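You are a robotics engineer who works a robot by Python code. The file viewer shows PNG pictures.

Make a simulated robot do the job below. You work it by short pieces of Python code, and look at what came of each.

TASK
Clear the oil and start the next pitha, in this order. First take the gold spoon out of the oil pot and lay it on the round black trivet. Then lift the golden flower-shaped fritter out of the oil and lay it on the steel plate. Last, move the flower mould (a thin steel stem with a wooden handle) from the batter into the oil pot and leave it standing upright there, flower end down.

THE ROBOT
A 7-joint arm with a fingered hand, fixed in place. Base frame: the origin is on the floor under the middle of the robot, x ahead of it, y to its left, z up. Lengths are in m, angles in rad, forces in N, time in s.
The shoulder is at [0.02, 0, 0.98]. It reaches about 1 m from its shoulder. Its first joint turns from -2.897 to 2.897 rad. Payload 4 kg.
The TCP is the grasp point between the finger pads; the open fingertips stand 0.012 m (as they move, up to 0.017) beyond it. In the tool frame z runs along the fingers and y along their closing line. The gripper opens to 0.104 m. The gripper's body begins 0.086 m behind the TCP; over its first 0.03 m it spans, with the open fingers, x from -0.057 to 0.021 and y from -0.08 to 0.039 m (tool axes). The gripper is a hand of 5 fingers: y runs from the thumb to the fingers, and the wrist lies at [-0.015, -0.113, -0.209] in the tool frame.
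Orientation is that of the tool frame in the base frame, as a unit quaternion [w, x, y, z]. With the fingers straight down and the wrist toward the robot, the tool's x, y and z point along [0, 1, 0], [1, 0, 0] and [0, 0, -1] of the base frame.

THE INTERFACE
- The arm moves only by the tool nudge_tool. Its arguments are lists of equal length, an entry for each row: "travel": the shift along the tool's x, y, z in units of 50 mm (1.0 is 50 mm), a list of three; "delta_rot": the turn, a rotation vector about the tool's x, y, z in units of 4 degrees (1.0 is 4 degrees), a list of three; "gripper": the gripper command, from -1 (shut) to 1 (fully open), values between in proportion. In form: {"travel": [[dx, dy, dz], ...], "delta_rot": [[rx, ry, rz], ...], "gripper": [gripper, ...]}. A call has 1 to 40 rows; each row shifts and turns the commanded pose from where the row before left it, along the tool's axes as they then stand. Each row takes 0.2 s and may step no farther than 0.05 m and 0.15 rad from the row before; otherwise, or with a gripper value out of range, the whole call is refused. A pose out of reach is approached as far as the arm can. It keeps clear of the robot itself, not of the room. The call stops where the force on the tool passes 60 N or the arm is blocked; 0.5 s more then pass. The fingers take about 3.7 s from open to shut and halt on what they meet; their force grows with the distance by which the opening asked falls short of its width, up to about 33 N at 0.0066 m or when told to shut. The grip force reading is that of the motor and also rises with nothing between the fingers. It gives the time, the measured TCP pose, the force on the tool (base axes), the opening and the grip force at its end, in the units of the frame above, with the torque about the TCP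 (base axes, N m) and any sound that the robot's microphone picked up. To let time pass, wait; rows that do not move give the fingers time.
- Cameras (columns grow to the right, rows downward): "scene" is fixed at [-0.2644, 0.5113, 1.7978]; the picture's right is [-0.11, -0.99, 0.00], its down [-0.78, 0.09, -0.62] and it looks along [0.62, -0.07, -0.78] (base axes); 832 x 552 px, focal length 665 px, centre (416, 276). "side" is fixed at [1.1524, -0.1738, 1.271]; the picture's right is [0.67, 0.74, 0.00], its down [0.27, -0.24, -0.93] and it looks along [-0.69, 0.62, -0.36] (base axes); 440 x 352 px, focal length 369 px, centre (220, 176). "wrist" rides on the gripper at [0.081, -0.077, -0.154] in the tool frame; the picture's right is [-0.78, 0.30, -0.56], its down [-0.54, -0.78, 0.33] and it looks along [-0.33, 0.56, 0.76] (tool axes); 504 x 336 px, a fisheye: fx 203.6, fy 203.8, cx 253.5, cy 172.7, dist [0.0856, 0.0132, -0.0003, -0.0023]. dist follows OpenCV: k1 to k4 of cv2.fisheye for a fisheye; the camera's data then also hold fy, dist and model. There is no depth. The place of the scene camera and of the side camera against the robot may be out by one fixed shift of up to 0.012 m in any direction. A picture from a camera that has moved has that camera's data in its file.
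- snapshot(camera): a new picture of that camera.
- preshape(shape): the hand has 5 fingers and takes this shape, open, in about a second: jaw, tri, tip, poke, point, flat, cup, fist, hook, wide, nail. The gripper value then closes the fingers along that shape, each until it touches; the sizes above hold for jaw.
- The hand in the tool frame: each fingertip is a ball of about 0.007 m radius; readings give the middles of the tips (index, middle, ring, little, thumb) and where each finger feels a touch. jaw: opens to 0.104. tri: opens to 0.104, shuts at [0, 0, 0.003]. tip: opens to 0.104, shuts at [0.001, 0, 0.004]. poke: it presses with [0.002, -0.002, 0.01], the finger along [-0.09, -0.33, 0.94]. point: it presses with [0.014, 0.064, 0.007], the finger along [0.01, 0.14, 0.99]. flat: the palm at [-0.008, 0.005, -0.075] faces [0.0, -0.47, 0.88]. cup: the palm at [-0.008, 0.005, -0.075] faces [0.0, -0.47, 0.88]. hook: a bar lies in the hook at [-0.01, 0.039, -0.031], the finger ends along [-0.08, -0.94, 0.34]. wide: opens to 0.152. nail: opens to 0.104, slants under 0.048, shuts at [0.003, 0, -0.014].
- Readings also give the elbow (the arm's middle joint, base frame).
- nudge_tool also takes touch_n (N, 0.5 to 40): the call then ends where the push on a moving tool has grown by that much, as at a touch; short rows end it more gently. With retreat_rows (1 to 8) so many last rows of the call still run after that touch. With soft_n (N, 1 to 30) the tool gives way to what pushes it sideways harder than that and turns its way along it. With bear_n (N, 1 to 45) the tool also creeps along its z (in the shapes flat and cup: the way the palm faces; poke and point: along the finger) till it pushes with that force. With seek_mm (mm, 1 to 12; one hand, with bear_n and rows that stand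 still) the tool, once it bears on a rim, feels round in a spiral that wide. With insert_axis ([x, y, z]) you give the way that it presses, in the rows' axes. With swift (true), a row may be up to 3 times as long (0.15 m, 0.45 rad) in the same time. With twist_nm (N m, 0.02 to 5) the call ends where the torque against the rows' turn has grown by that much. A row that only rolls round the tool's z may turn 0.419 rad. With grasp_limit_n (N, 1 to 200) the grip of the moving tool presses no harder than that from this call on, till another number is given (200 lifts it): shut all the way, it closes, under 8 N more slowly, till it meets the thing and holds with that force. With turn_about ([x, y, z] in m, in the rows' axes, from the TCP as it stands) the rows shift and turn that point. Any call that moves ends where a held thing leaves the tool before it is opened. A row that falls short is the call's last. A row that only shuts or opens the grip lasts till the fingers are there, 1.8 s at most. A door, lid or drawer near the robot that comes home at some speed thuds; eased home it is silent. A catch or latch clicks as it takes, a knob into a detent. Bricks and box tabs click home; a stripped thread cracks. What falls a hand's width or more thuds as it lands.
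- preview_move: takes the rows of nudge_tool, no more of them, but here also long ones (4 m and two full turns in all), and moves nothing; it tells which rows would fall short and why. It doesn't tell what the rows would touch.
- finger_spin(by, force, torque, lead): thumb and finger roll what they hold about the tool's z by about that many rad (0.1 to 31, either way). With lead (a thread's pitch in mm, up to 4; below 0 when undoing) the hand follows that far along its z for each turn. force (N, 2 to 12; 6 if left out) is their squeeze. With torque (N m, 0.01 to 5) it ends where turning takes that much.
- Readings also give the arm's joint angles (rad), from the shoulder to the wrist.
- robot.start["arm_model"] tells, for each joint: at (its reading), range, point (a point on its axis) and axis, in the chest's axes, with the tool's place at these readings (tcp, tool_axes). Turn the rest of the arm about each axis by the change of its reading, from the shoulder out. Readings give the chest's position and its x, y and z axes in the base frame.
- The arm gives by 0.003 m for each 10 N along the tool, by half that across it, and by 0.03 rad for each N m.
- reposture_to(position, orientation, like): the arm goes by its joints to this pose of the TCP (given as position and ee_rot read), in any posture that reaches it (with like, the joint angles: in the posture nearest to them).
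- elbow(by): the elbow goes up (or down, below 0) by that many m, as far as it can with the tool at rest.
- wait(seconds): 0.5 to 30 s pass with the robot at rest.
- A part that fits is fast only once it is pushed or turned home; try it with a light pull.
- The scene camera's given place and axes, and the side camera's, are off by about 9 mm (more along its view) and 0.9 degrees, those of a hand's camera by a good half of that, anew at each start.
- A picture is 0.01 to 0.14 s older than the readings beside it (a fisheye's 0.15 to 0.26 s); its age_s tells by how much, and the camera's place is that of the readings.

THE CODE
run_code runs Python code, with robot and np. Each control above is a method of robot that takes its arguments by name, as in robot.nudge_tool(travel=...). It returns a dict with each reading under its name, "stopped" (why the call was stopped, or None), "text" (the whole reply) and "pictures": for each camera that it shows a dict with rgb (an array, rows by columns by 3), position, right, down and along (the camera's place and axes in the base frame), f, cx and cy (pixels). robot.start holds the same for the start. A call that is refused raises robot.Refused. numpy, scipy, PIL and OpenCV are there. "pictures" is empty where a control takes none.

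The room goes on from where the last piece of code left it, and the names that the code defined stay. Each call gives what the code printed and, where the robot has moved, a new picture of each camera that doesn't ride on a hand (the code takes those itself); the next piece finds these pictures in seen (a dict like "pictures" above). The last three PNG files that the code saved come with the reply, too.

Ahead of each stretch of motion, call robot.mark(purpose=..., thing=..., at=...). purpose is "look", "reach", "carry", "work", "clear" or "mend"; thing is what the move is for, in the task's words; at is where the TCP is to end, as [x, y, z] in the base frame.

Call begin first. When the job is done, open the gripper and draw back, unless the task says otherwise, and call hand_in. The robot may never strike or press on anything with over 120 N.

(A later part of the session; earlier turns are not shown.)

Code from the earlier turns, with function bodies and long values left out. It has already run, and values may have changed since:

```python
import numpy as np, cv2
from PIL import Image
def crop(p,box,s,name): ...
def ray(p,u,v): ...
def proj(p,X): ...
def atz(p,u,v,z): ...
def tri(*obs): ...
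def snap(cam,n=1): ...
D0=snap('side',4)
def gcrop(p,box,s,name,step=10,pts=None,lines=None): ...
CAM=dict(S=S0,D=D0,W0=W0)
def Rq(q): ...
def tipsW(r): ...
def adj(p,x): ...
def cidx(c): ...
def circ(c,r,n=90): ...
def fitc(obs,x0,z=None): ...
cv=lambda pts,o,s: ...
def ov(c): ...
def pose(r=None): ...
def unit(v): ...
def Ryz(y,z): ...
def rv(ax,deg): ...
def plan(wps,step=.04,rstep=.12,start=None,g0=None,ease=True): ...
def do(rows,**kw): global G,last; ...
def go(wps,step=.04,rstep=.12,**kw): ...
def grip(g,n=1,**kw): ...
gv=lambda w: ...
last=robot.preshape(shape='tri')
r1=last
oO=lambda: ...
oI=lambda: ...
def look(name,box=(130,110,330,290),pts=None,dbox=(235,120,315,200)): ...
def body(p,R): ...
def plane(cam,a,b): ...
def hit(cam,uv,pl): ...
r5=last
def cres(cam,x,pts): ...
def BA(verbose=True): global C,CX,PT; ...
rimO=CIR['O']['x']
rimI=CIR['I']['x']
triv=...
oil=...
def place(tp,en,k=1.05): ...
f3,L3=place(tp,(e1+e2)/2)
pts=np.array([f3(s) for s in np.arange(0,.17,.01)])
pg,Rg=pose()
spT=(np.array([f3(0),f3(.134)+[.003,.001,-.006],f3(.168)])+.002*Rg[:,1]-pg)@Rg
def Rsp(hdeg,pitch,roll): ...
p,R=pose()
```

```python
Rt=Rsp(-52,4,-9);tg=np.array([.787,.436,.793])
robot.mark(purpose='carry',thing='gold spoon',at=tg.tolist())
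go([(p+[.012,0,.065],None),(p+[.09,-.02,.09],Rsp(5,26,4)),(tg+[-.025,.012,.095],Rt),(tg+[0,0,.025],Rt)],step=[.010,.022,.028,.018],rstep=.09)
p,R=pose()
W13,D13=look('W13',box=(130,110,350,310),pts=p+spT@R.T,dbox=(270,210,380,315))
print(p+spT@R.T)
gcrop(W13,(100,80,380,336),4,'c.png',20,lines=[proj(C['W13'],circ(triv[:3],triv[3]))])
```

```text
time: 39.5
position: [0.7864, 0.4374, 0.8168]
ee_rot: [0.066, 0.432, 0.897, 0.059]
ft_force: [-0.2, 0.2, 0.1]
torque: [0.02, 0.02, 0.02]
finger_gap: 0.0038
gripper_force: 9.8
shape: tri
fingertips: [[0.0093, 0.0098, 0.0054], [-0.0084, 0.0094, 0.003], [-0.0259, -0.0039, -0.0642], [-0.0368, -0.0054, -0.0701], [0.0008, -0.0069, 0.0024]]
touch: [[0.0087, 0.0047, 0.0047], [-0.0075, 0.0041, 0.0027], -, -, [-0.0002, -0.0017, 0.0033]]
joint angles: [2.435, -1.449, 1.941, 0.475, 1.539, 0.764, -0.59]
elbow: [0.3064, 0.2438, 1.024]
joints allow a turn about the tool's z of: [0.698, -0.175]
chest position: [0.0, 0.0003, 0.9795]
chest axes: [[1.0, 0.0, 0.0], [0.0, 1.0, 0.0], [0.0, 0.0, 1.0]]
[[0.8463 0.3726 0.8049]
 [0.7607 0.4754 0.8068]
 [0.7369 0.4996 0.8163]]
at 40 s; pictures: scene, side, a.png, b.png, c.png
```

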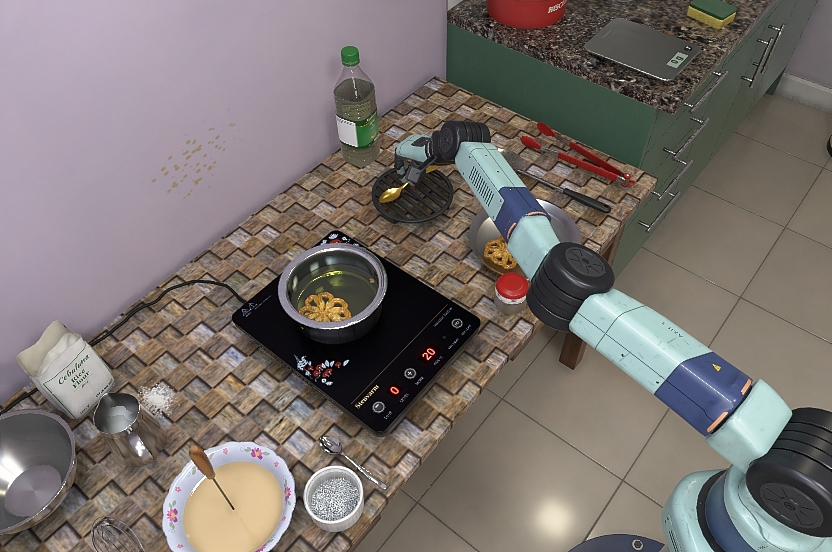

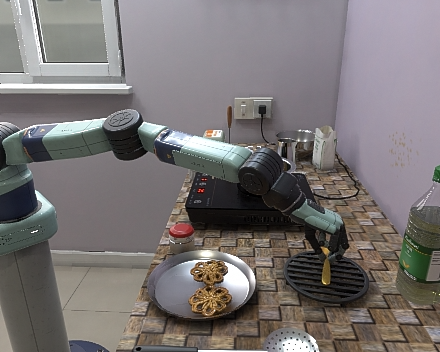

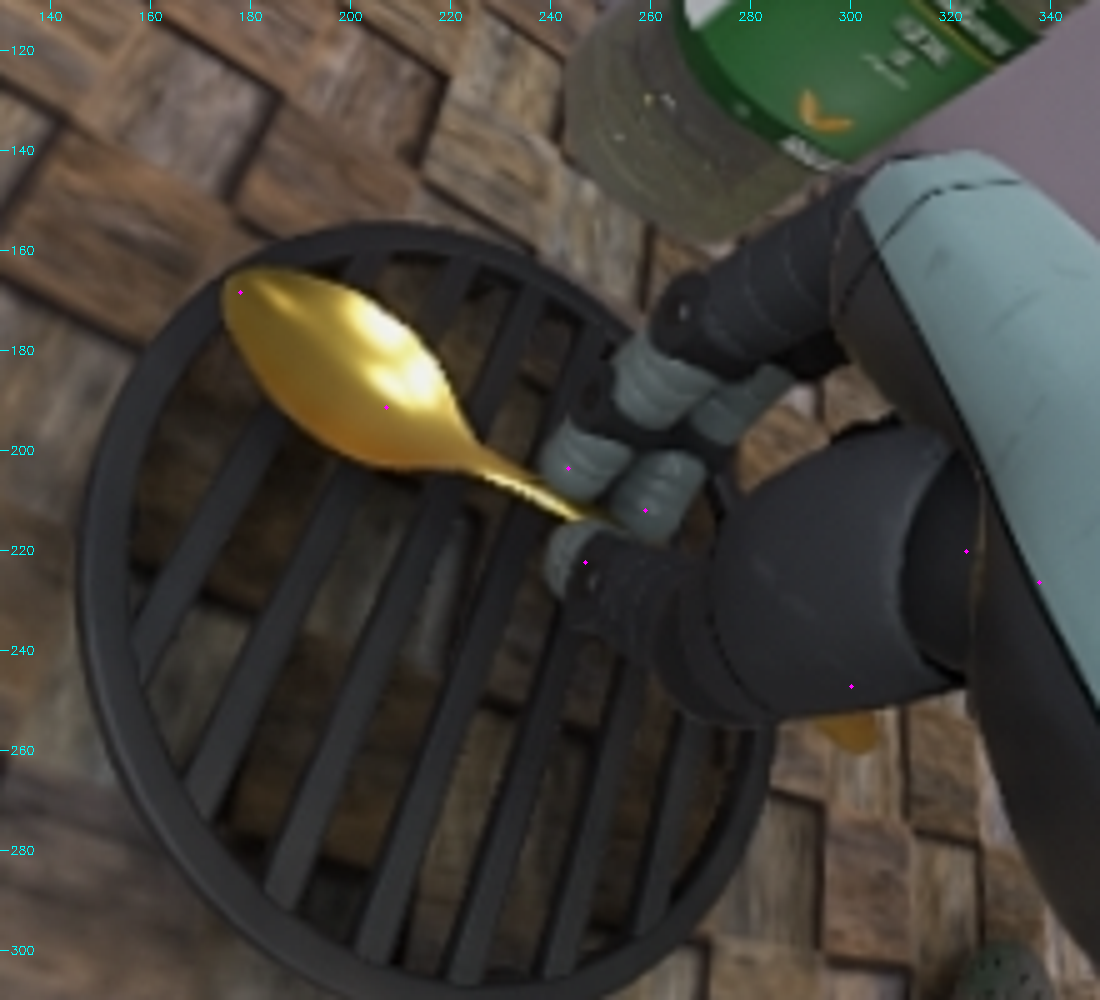

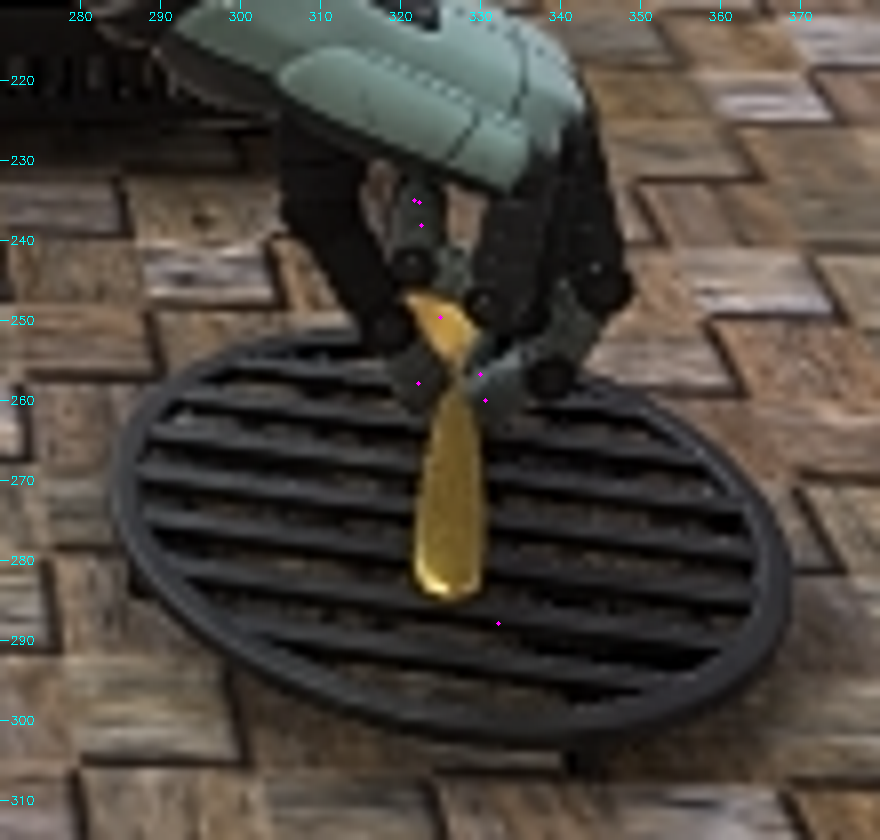

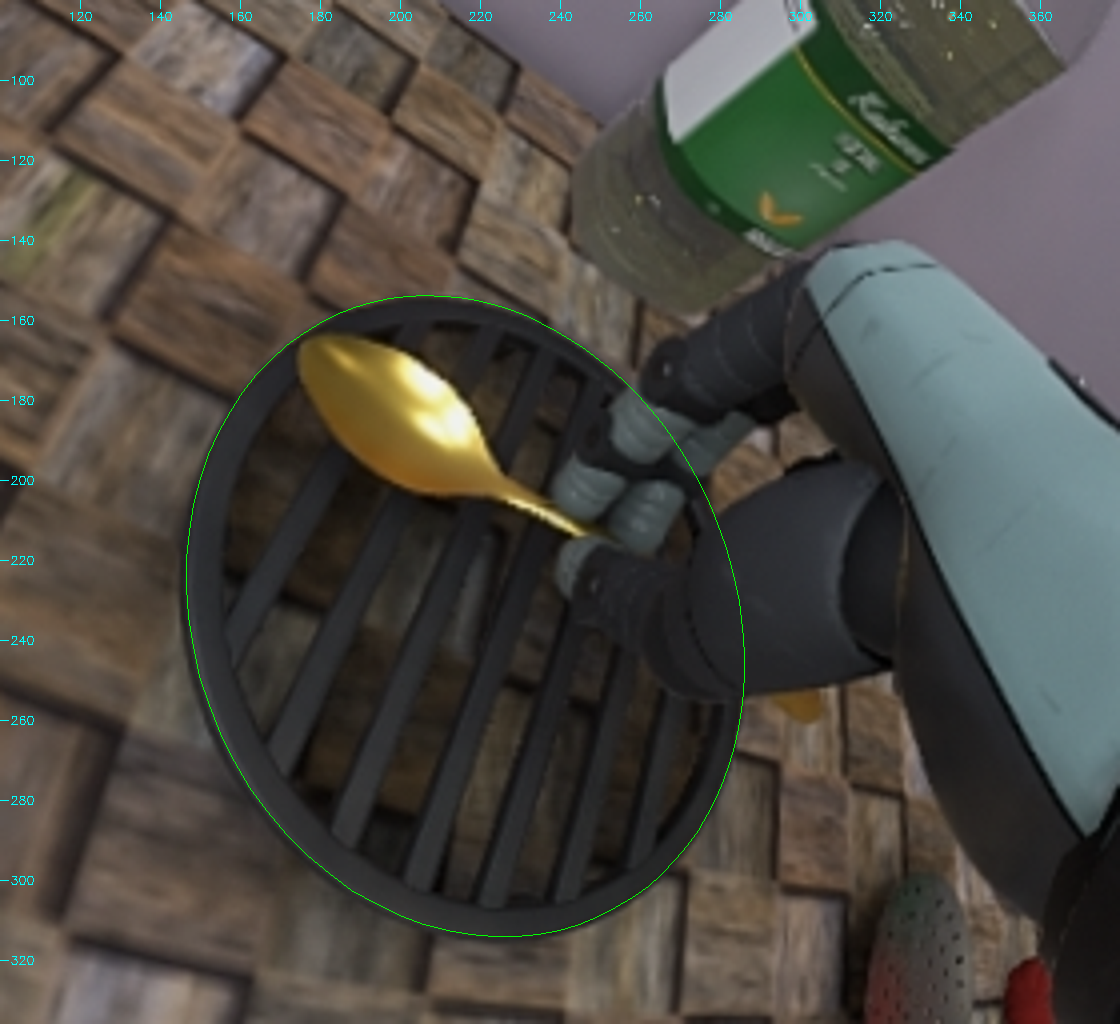

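```python
p,R=pose()
go([(np.array([.790,.4375,.802]),None),(np.array([.790,.4375,.788]),None)],step=[.005,.003],touch_n=2)
robot.mark(purpose='clear',thing='gold spoon',at=[.76,.44,.88])
do(dict(travel=[[0,0,0]]*3,delta_rot=[[0,0,0]]*3,gripper=[gv(.014),gv(.022),gv(.03)]))
W14,D14=look('W14',box=(130,110,350,310),dbox=(270,210,380,315))
S14=snap('scene',3);gcrop(S14,(270,235,395,345),9,'c.png',10,lines=[proj(C['S'],circ(x[:3],x[3])) for x in (rimO,rimI,oil)])
```

```text
time: 41.9
position: [0.7893, 0.4369, 0.7946]
ee_rot: [0.066, 0.432, 0.897, 0.059]
ft_force: [-0.7, 0.5, 0.4]
torque: [-0.02, 0.01, -0.03]
finger_gap: 0.0042
gripper_force: 10.1
shape: tri
fingertips: [[0.0085, 0.0106, 0.0044], [-0.0084, 0.0094, 0.003], [-0.0259, -0.0039, -0.0642], [-0.0368, -0.0054, -0.0701], [0.0011, -0.0057, 0.0024]]
touch: [[0.009, 0.0047, 0.0039], [-0.0072, 0.0052, 0.0038], -, -, [-0.0003, -0.0013, 0.0036]]
joint angles: [2.464, -1.454, 2.098, 0.449, 1.396, 0.703, -0.586]
elbow: [0.3152, 0.2353, 1.0264]
joints allow a turn about the tool's z of: [0.698, -0.175]
chest position: [0.0, 0.0003, 0.9795]
chest axes: [[1.0, 0.0, 0.0], [0.0, 1.0, 0.0], [0.0, 0.0, 1.0]]
stopped in row 9: the force on the tool changed by as much as was asked; the commanded pose now lies on the row's line, as far along as the tool got
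time: 44.2
position: [0.789, 0.4354, 0.7944]
ee_rot: [0.068, 0.433, 0.897, 0.059]
ft_force: [0.3, 0.2, 0.5]
mean force: [0.16, 0.3, 0.47]
torque: [0.0, 0.04, 0.03]
finger_gap: 0.032
gripper_force: 0.0
shape: tri
fingertips: [[0.0091, 0.0221, 0.004], [-0.0082, 0.0219, 0.0045], [-0.0254, -0.0062, -0.0558], [-0.0368, -0.0078, -0.0623], [0.0, -0.0247, 0.0024]]
touch: [-, -, -, -, [0.0029, -0.0282, 0.0116]]
joint angles: [2.464, -1.454, 2.096, 0.447, 1.395, 0.705, -0.585]
elbow: [0.3142, 0.2381, 1.0251]
joints allow a turn about the tool's z of: [0.698, -0.175]
chest position: [0.0, 0.0003, 0.9795]
chest axes: [[1.0, 0.0, 0.0], [0.0, 1.0, 0.0], [0.0, 0.0, 1.0]]
at 44 s; pictures: scene, side, a.png, b.png, c.png
```

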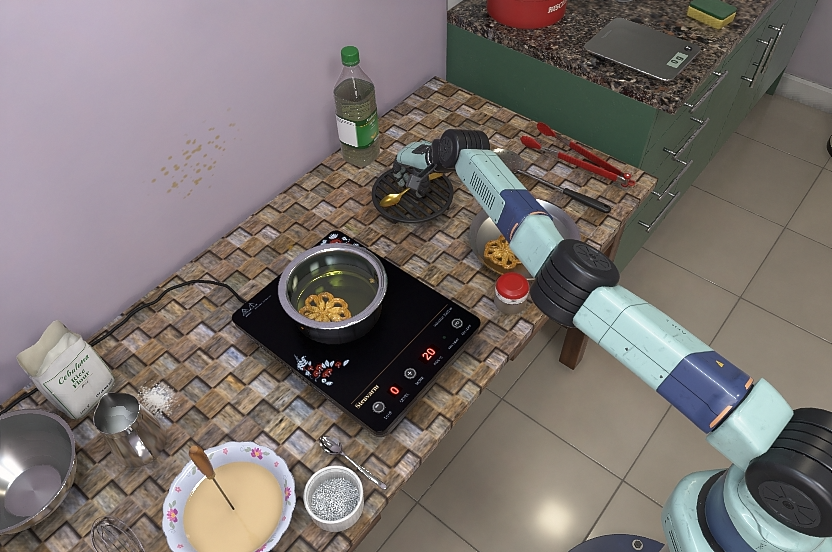

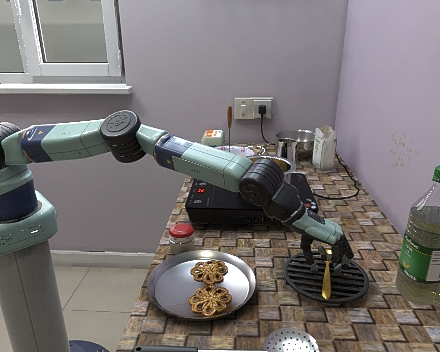

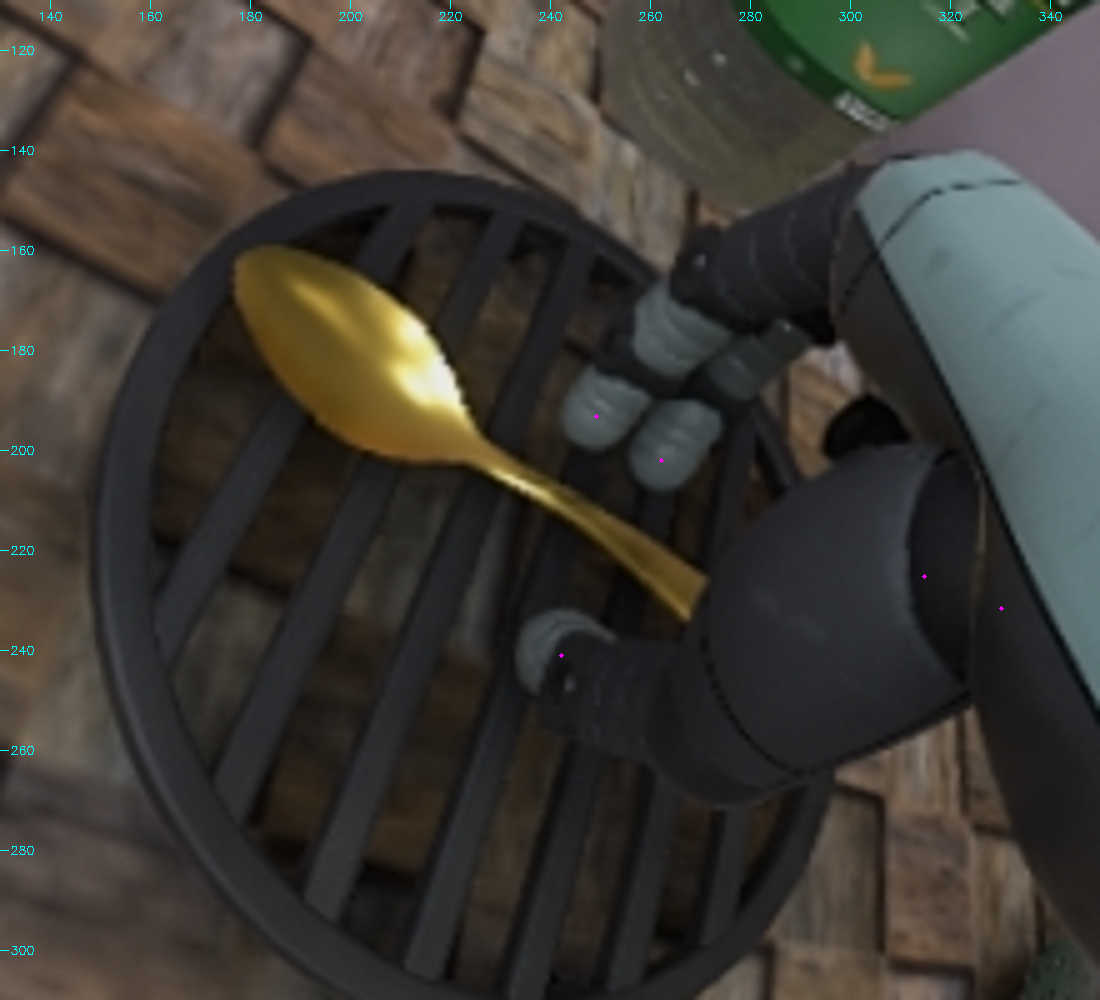

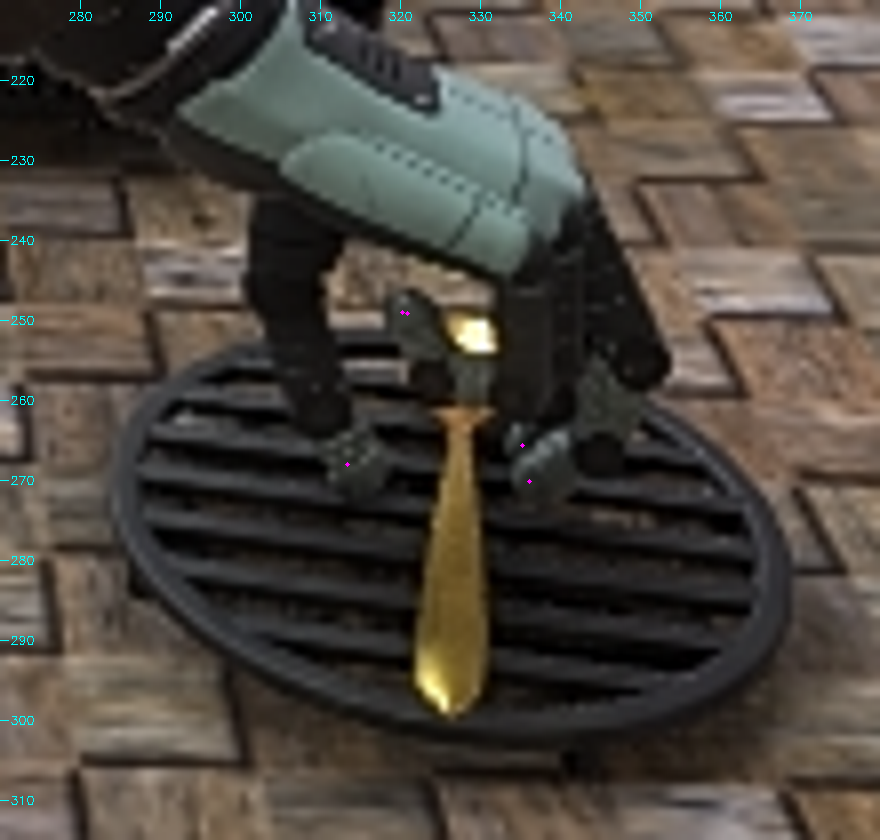

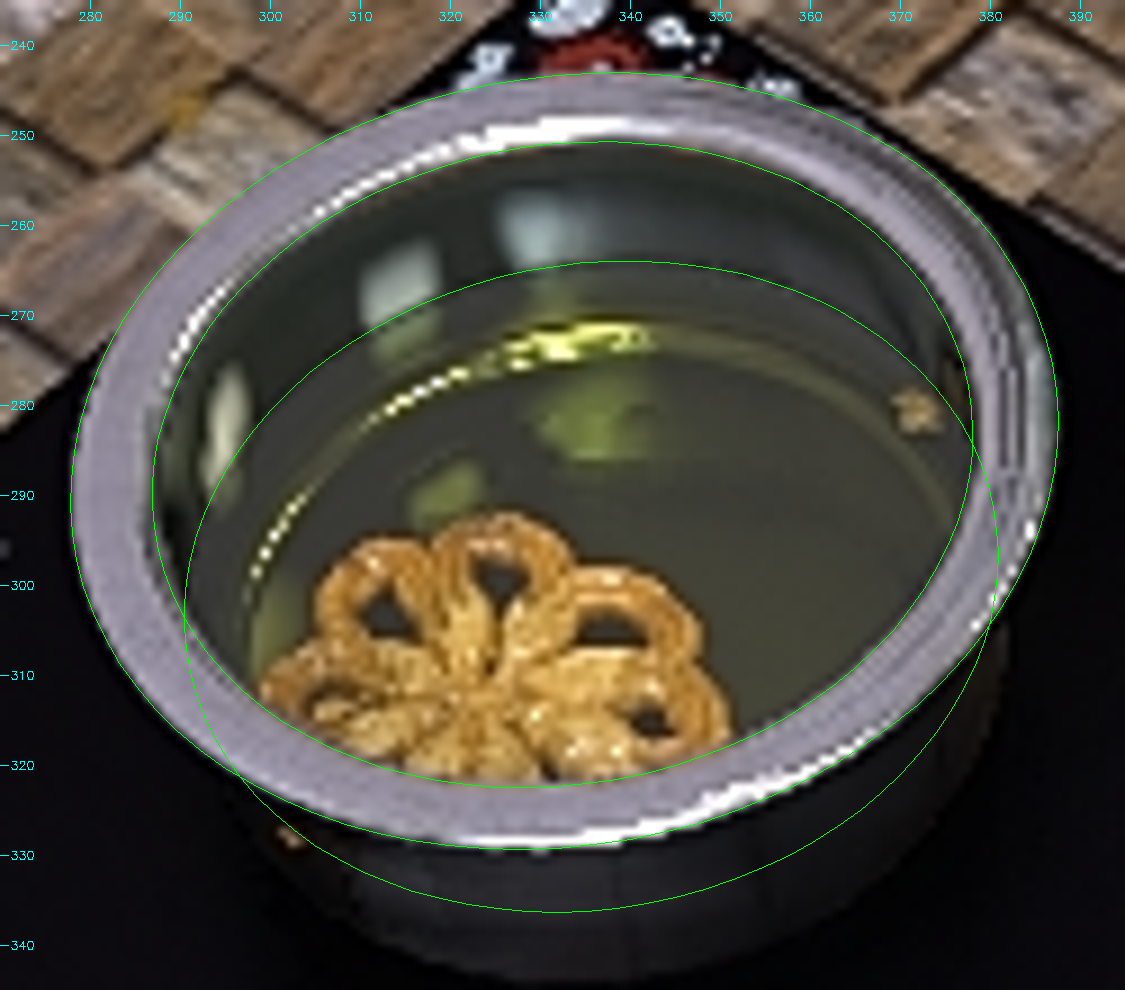

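```python
fc=atz(C['S'],324.5,313,.863);print(fc,np.linalg.norm(fc[:2]-rimI[:2]),np.degrees(np.arctan2(*(fc[:2]-rimI[:2])[::-1])))
for uv in[(318,296),(334,298.5),(347,308.5),(305.5,307)]:
    q=atz(C['S'],*uv,.860)-fc;print(np.degrees(np.arctan2(q[1],q[0])).round(1),np.linalg.norm(q[:2]).round(4))
p,R=pose();Rf=Rsp(-33,0,0)
robot.mark(purpose='clear',thing='gold spoon',at=(p+[-.008,-.004,.06]).tolist())
rows=plan([(p+[-.008,-.004,.06],None,gv(.032)),(np.array([.69,.50,.95]),Rsp(-44,2,-5),gv(.065)),(np.array([.53,.61,.975]),Rf,gv(.098))],step=[.02,.04,.04])
robot.mark(purpose='reach',thing='golden flower-shaped fritter',at=[float(fc[0]),float(fc[1]),.859])
do(rows)
W15,D15=look('W15',box=(110,90,290,270),dbox=(225,120,380,315))
gcrop(W15,(110,90,290,270),6,'a.png',10,lines=[proj(C['W15'],circ(x[:3],x[3])) for x in (rimO,rimI)],pts=proj(C['W15'],[fc]))
```

```text
[0.4219 0.6205 0.863 ] 0.03760493470250681 150.43486511756095
15.7 0.0422
-27.6 0.0359
-79.2 0.0395
60.4 0.0383
time: 47.4
position: [0.5316, 0.6138, 0.974]
ee_rot: [-0.004, 0.285, 0.958, 0.0]
ft_force: [0.4, -0.2, 0.3]
torque: [0.01, -0.02, -0.02]
finger_gap: 0.0959
gripper_force: 0.0
shape: tri
fingertips: [[0.0094, 0.0563, 0.0039], [-0.0099, 0.0566, 0.004], [-0.0254, -0.0062, -0.0558], [-0.0368, -0.0078, -0.0623], [-0.0001, -0.0567, 0.0016]]
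joint angles: [1.998, -1.127, 2.007, 0.66, 1.265, 1.101, -0.494]
elbow: [0.1606, 0.3111, 1.1406]
joints allow a turn about the tool's z of: [1.047, -0.524]
chest position: [0.0, 0.0003, 0.9795]
chest axes: [[1.0, 0.0, 0.0], [0.0, 1.0, 0.0], [0.0, 0.0, 1.0]]
at 47 s; pictures: scene, side, b.png, a.png
```

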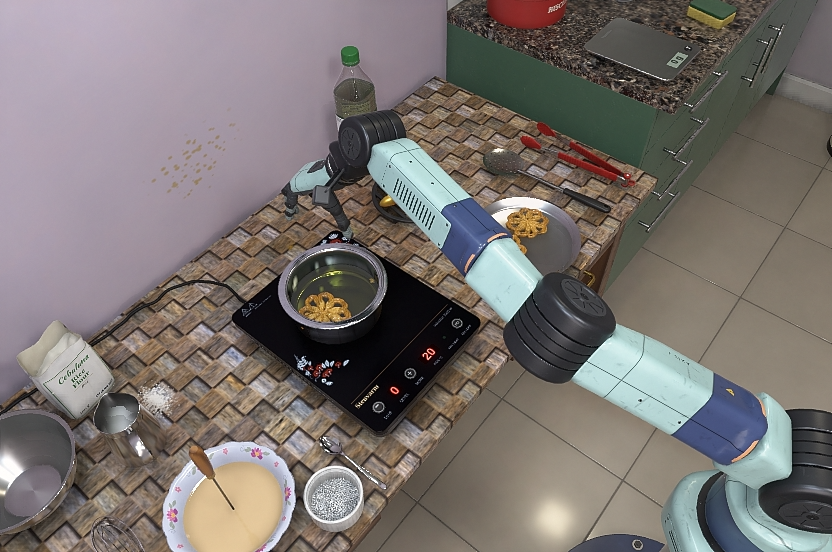

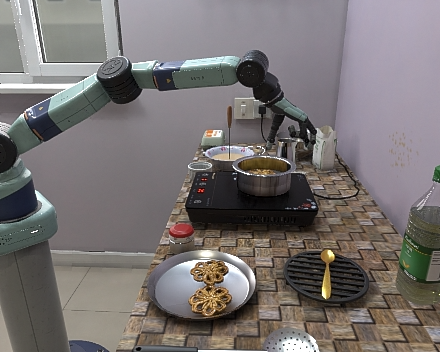

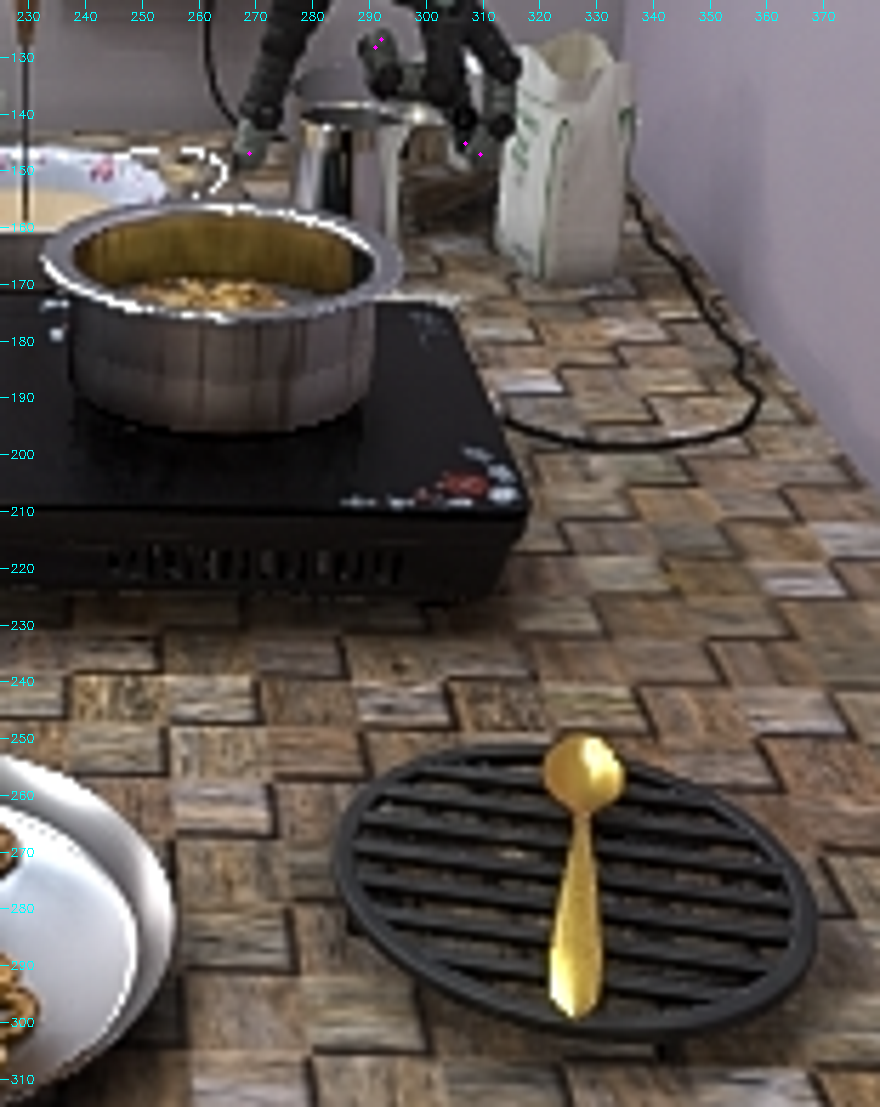

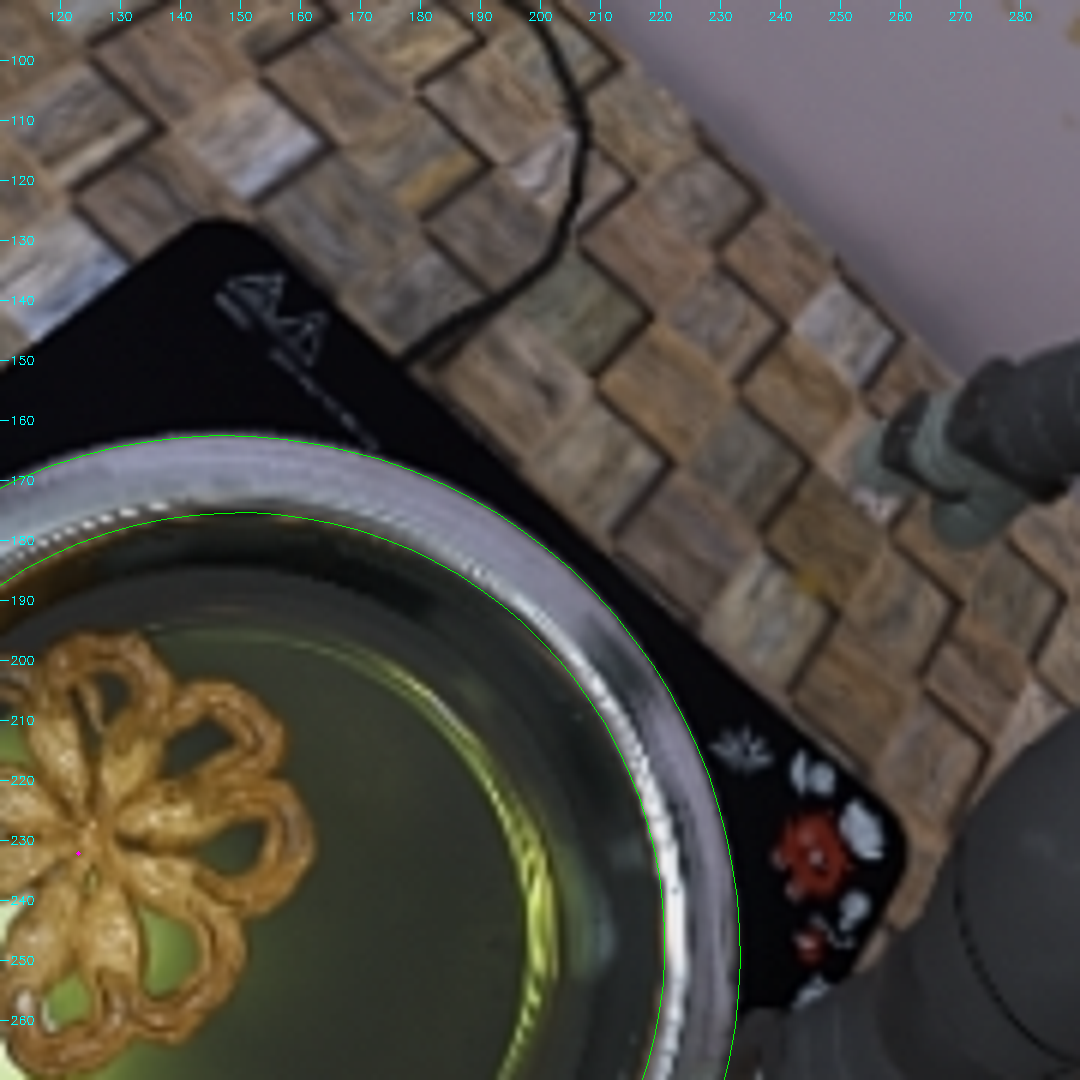

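```python
def ortho(cam,img,c,z,half=.1,n=1000,name='a.png',circles=(),pts=()):
    xs=np.linspace(-half,half,n);X,Y=np.meshgrid(c[0]+xs,c[1]-xs)
    uv=proj(cam,np.stack([X.ravel(),Y.ravel(),np.full(X.size,z)],1)).reshape(n,n,2).astype(np.float32)-.5
    im=cv2.remap(img,uv[...,0],uv[...,1],cv2.INTER_CUBIC)
    T=lambda q:(int((q[0]-c[0]+half)/2/half*n),int((c[1]+half-q[1])/2/half*n))
    for x in np.arange(np.ceil((c[0]-half)*50)/50,c[0]+half,.02):
        u=T((x,0))[0];cv2.line(im,(u,0),(u,8),(0,255,255));cv2.putText(im,'%.2f'%x,(u-14,20),0,.4,(0,255,255))
    for y in np.arange(np.ceil((c[1]-half)*50)/50,c[1]+half,.02):
        v=T((0,y))[1];cv2.line(im,(0,v),(8,v),(0,255,255));cv2.putText(im,'%.2f'%y,(10,v+4),0,.4,(0,255,255))
    for q,r in circles: cv2.circle(im,T(q),int(r/2/half*n),(0,255,0),1)
    for q in pts: cv2.circle(im,T(q),int(.007/2/half*n),(255,0,255),1)
    Image.fromarray(im).save(name)
S15=snap('scene',3)
for a,b in[((324.5,313),(125.5,229)),((325.3,299),(148,231.5)),((313,303.5),(143.5,214)),((337.7,305),(139,251)),((342.3,315.3),(121.5,256.5))]:
    print(tri((C['S'],*a),(C['W15'],*b)))
gf=np.array([.424,.621,.8585])
ortho(C['W15'],W15['rgb'],rimI,.859,circles=[(rimI,.078),(gf,.046)],pts=(gf+np.array(last['fingertips'])@Rf.T)[[0,1,4]])
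gcrop(D15,(255,85,335,165),12,'b.png',10,pts=proj(C['D'],tipsW(last)))
gcrop(D0,(180,250,245,325),14,'c.png',10)
```

```text
(array([0.4251, 0.6227, 0.8588]), [0.0017, 0.0017])
(array([0.4518, 0.6188, 0.8634]), [0.0001, 0.0001])
(array([0.4483, 0.6413, 0.8583]), [0.0004, 0.0004])
(array([0.4389, 0.5971, 0.8599]), [0.0006, 0.0006])
(array([0.4178, 0.5913, 0.857 ]), [0.0008, 0.0008])
at 47 s; pictures: a.png, b.png, c.png
```

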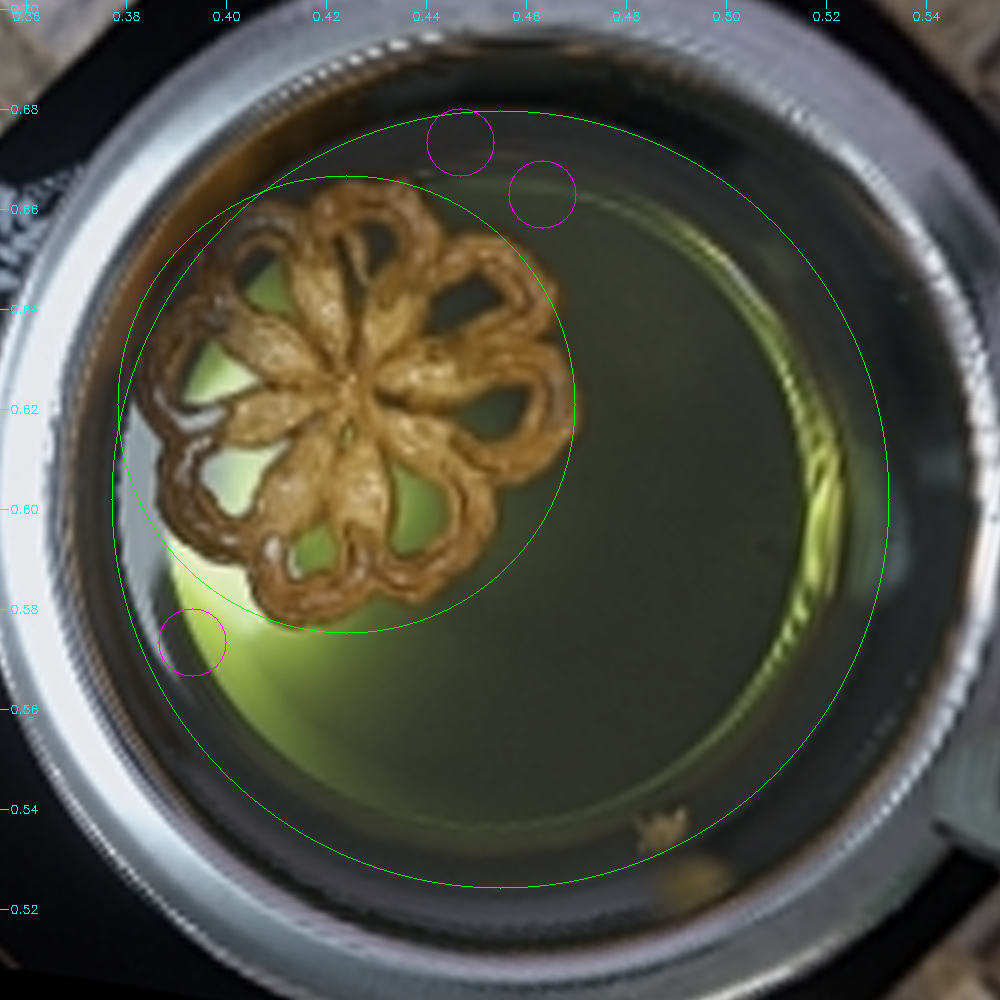

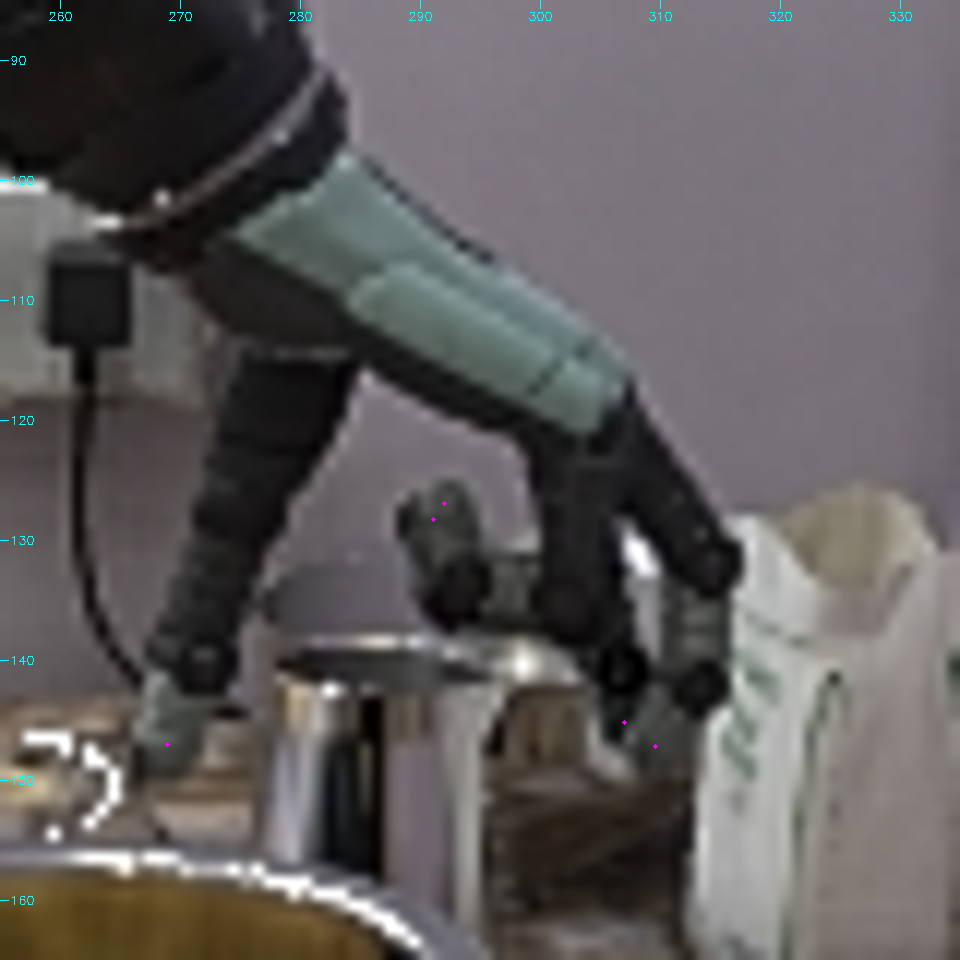

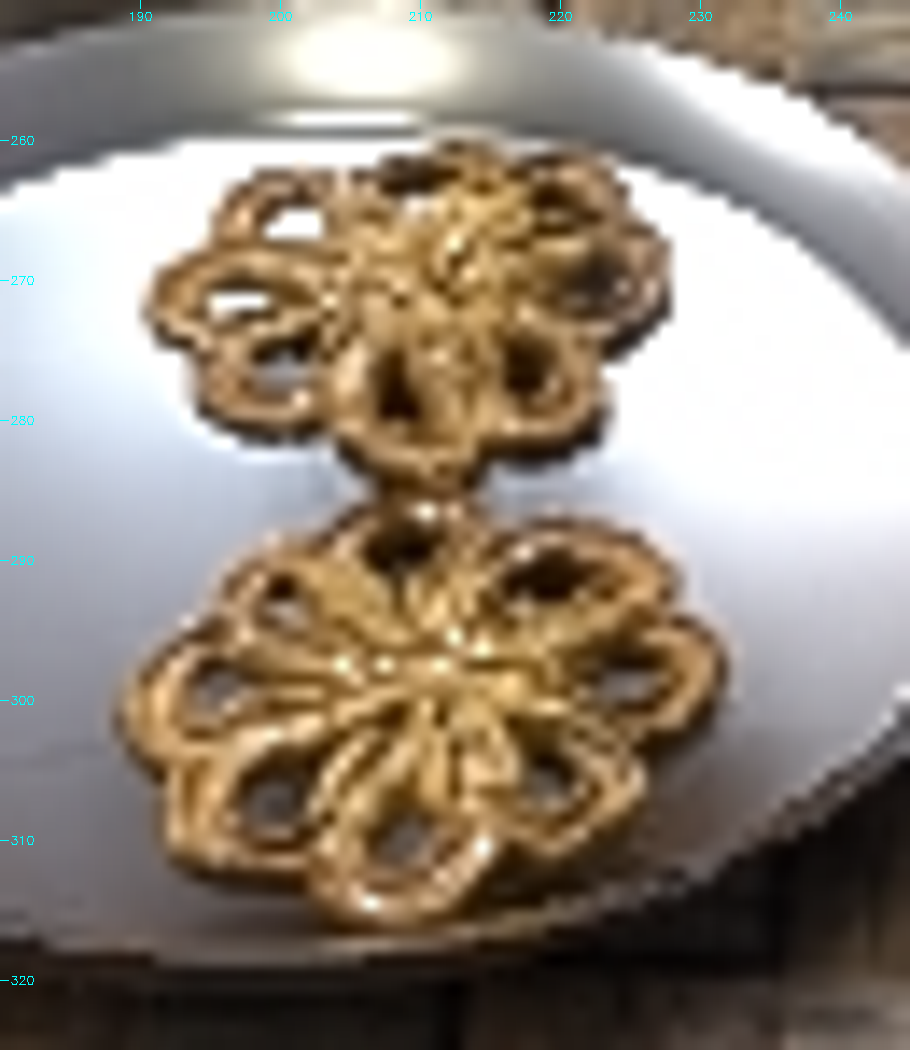

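```python
p0_,R0_=pose(robot.start);w0=robot.start['pictures']['wrist']
Mc=R0_.T@np.stack([w0['right'],w0['down'],w0['along']],1);tc=R0_.T@(w0['position']-p0_)
def pose(r=None):
    if r is not None: return np.array(r['position'],float),Rq(r['ee_rot'])
    w=robot.snapshot(camera='wrist')['pictures']['wrist']
    M=np.stack([w['right'],w['down'],w['along']],1)@Mc.T;U,_,Vt=np.linalg.svd(M);R=U@Vt
    return w['position']-R@tc,R
print(tc,pose()[0],last['position'])
for nm,rr in(('W1',r1),('W5',r5)):
    pp,RR=pose(rr);print(RR.T@(CAM[nm]['position']-pp))
print(Rg.T@(CAM['W11']['position']-pg))
```

```text
[ 0.0819 -0.0754 -0.1551] [0.5324 0.6117 0.9724] [0.5316, 0.6138, 0.974]
[ 0.0815 -0.0768 -0.1536]
[ 0.0811 -0.0777 -0.1529]
[ 0.0806 -0.0771 -0.1532]
at 47 s; pictures: none, as the robot has not moved
```

```python
tc=np.array([.0812,-.0769,-.1538])
Rf=Rsp(-38,0,-5);gf=np.array([.4283,.6205,.8548])
robot.mark(purpose='reach',thing='golden flower-shaped fritter',at=gf.tolist())
go([(gf+[.012,-.004,.095],Rf,gv(.093)),(gf+[0,0,.045],Rf,gv(.093))],step=[.03,.018])
p,R=pose();print(p)
W16,D16=look('W16',box=(130,110,350,310),dbox=(225,120,315,200))
tp_=(gf+np.array(last['fingertips'])@Rf.T)[[0,1,4]];print(tp_,np.linalg.norm(tp_[:,:2]-rimI[:2],axis=1))
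ortho(C['W15'],W15['rgb'],rimI,.859,name='c.png',circles=[(rimI,.078),((.426,.622),.044)],pts=tp_)
```

```text
time: 49.4
position: [0.4277, 0.6172, 0.8986]
ee_rot: [0.016, 0.324, 0.945, 0.039]
ft_force: [0.0, 0.2, 0.3]
torque: [-0.04, 0.05, -0.01]
finger_gap: 0.0925
gripper_force: 0.0
shape: tri
fingertips: [[0.0089, 0.0534, 0.0037], [-0.0087, 0.0538, 0.0041], [-0.0254, -0.0062, -0.0558], [-0.0368, -0.0078, -0.0623], [0.0008, -0.0552, 0.0015]]
joint angles: [1.597, -1.058, 2.002, 1.234, 1.346, 0.745, -0.637]
elbow: [0.029, 0.3332, 1.1673]
joints allow a turn about the tool's z of: [1.745, -1.571]
chest position: [0.0, 0.0003, 0.9795]
chest axes: [[1.0, 0.0, 0.0], [0.0, 1.0, 0.0], [0.0, 0.0, 1.0]]
[0.4287 0.6176 0.8994]
[[0.4542 0.6682 0.8558]
 [0.4684 0.6577 0.8554]
 [0.3939 0.5778 0.8485]] [0.0662 0.0574 0.0654]
at 49 s; pictures: scene, side, a.png, b.png, c.png
```

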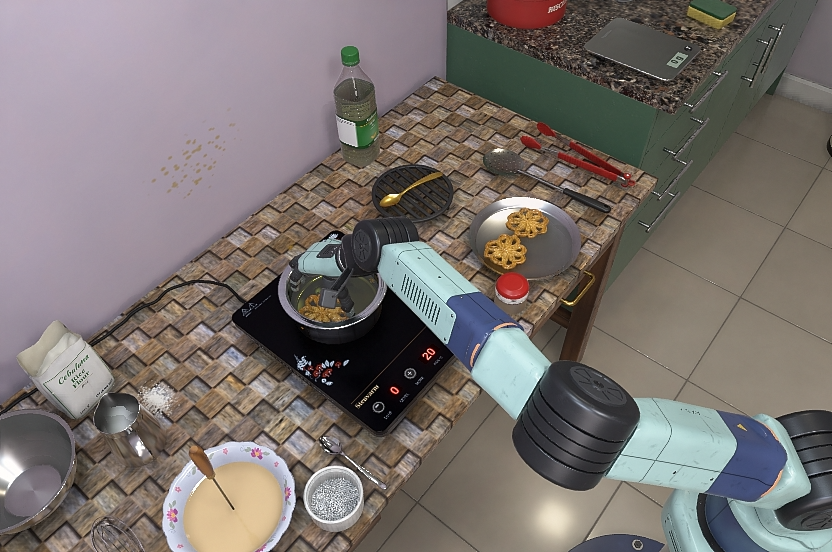

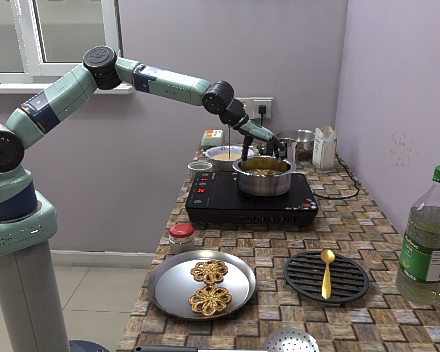

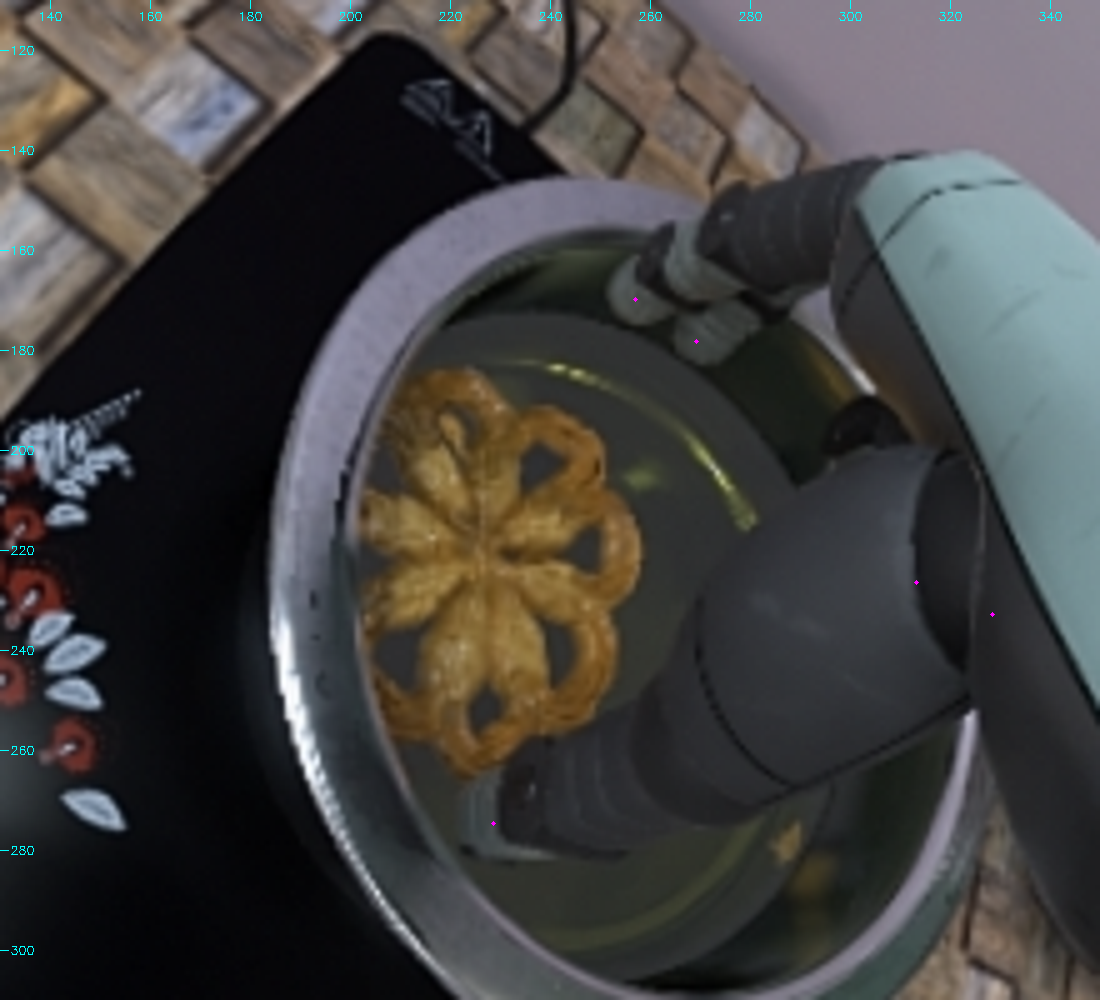

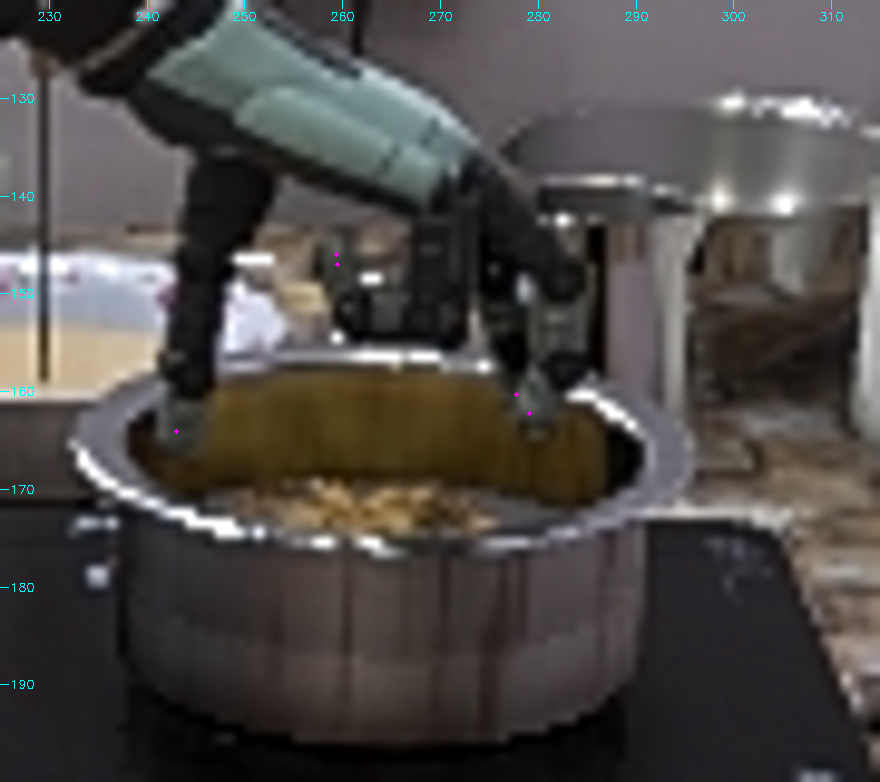

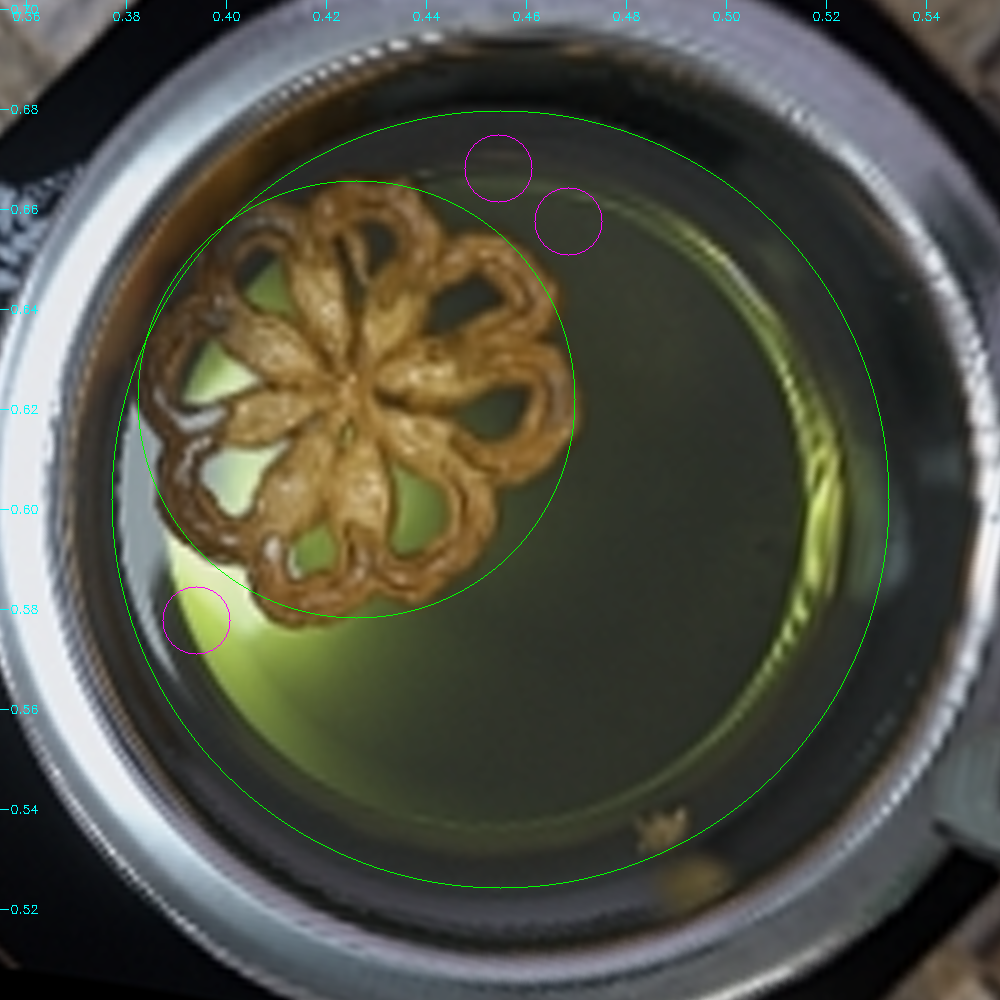

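```python
go([(gf+[0,-.0003,.03],Rf),(gf+[0,-.0003,0],Rf)],step=.005,touch_n=3)
p,R=pose();print(p)
W17,D17=look('W17',box=(130,110,350,310),dbox=(225,120,315,200))
```

```text
time: 51.8
position: [0.4281, 0.6204, 0.8543]
ee_rot: [0.014, 0.324, 0.945, 0.044]
ft_force: [0.3, 0.9, 0.7]
torque: [0.0, -0.01, 0.03]
finger_gap: 0.0925
gripper_force: 0.0
shape: tri
fingertips: [[0.0089, 0.0534, 0.0037], [-0.0087, 0.0538, 0.0041], [-0.0254, -0.0062, -0.0558], [-0.0368, -0.0078, -0.0623], [0.0008, -0.0552, 0.0015]]
joint angles: [1.609, -1.1, 2.063, 1.262, 1.422, 0.668, -0.71]
elbow: [0.0332, 0.3372, 1.1526]
joints allow a turn about the tool's z of: [1.745, -1.571]
chest position: [0.0, 0.0003, 0.9795]
chest axes: [[1.0, 0.0, 0.0], [0.0, 1.0, 0.0], [0.0, 0.0, 1.0]]
[0.4289 0.6203 0.8545]
at 52 s; pictures: scene, side, a.png, b.png
```

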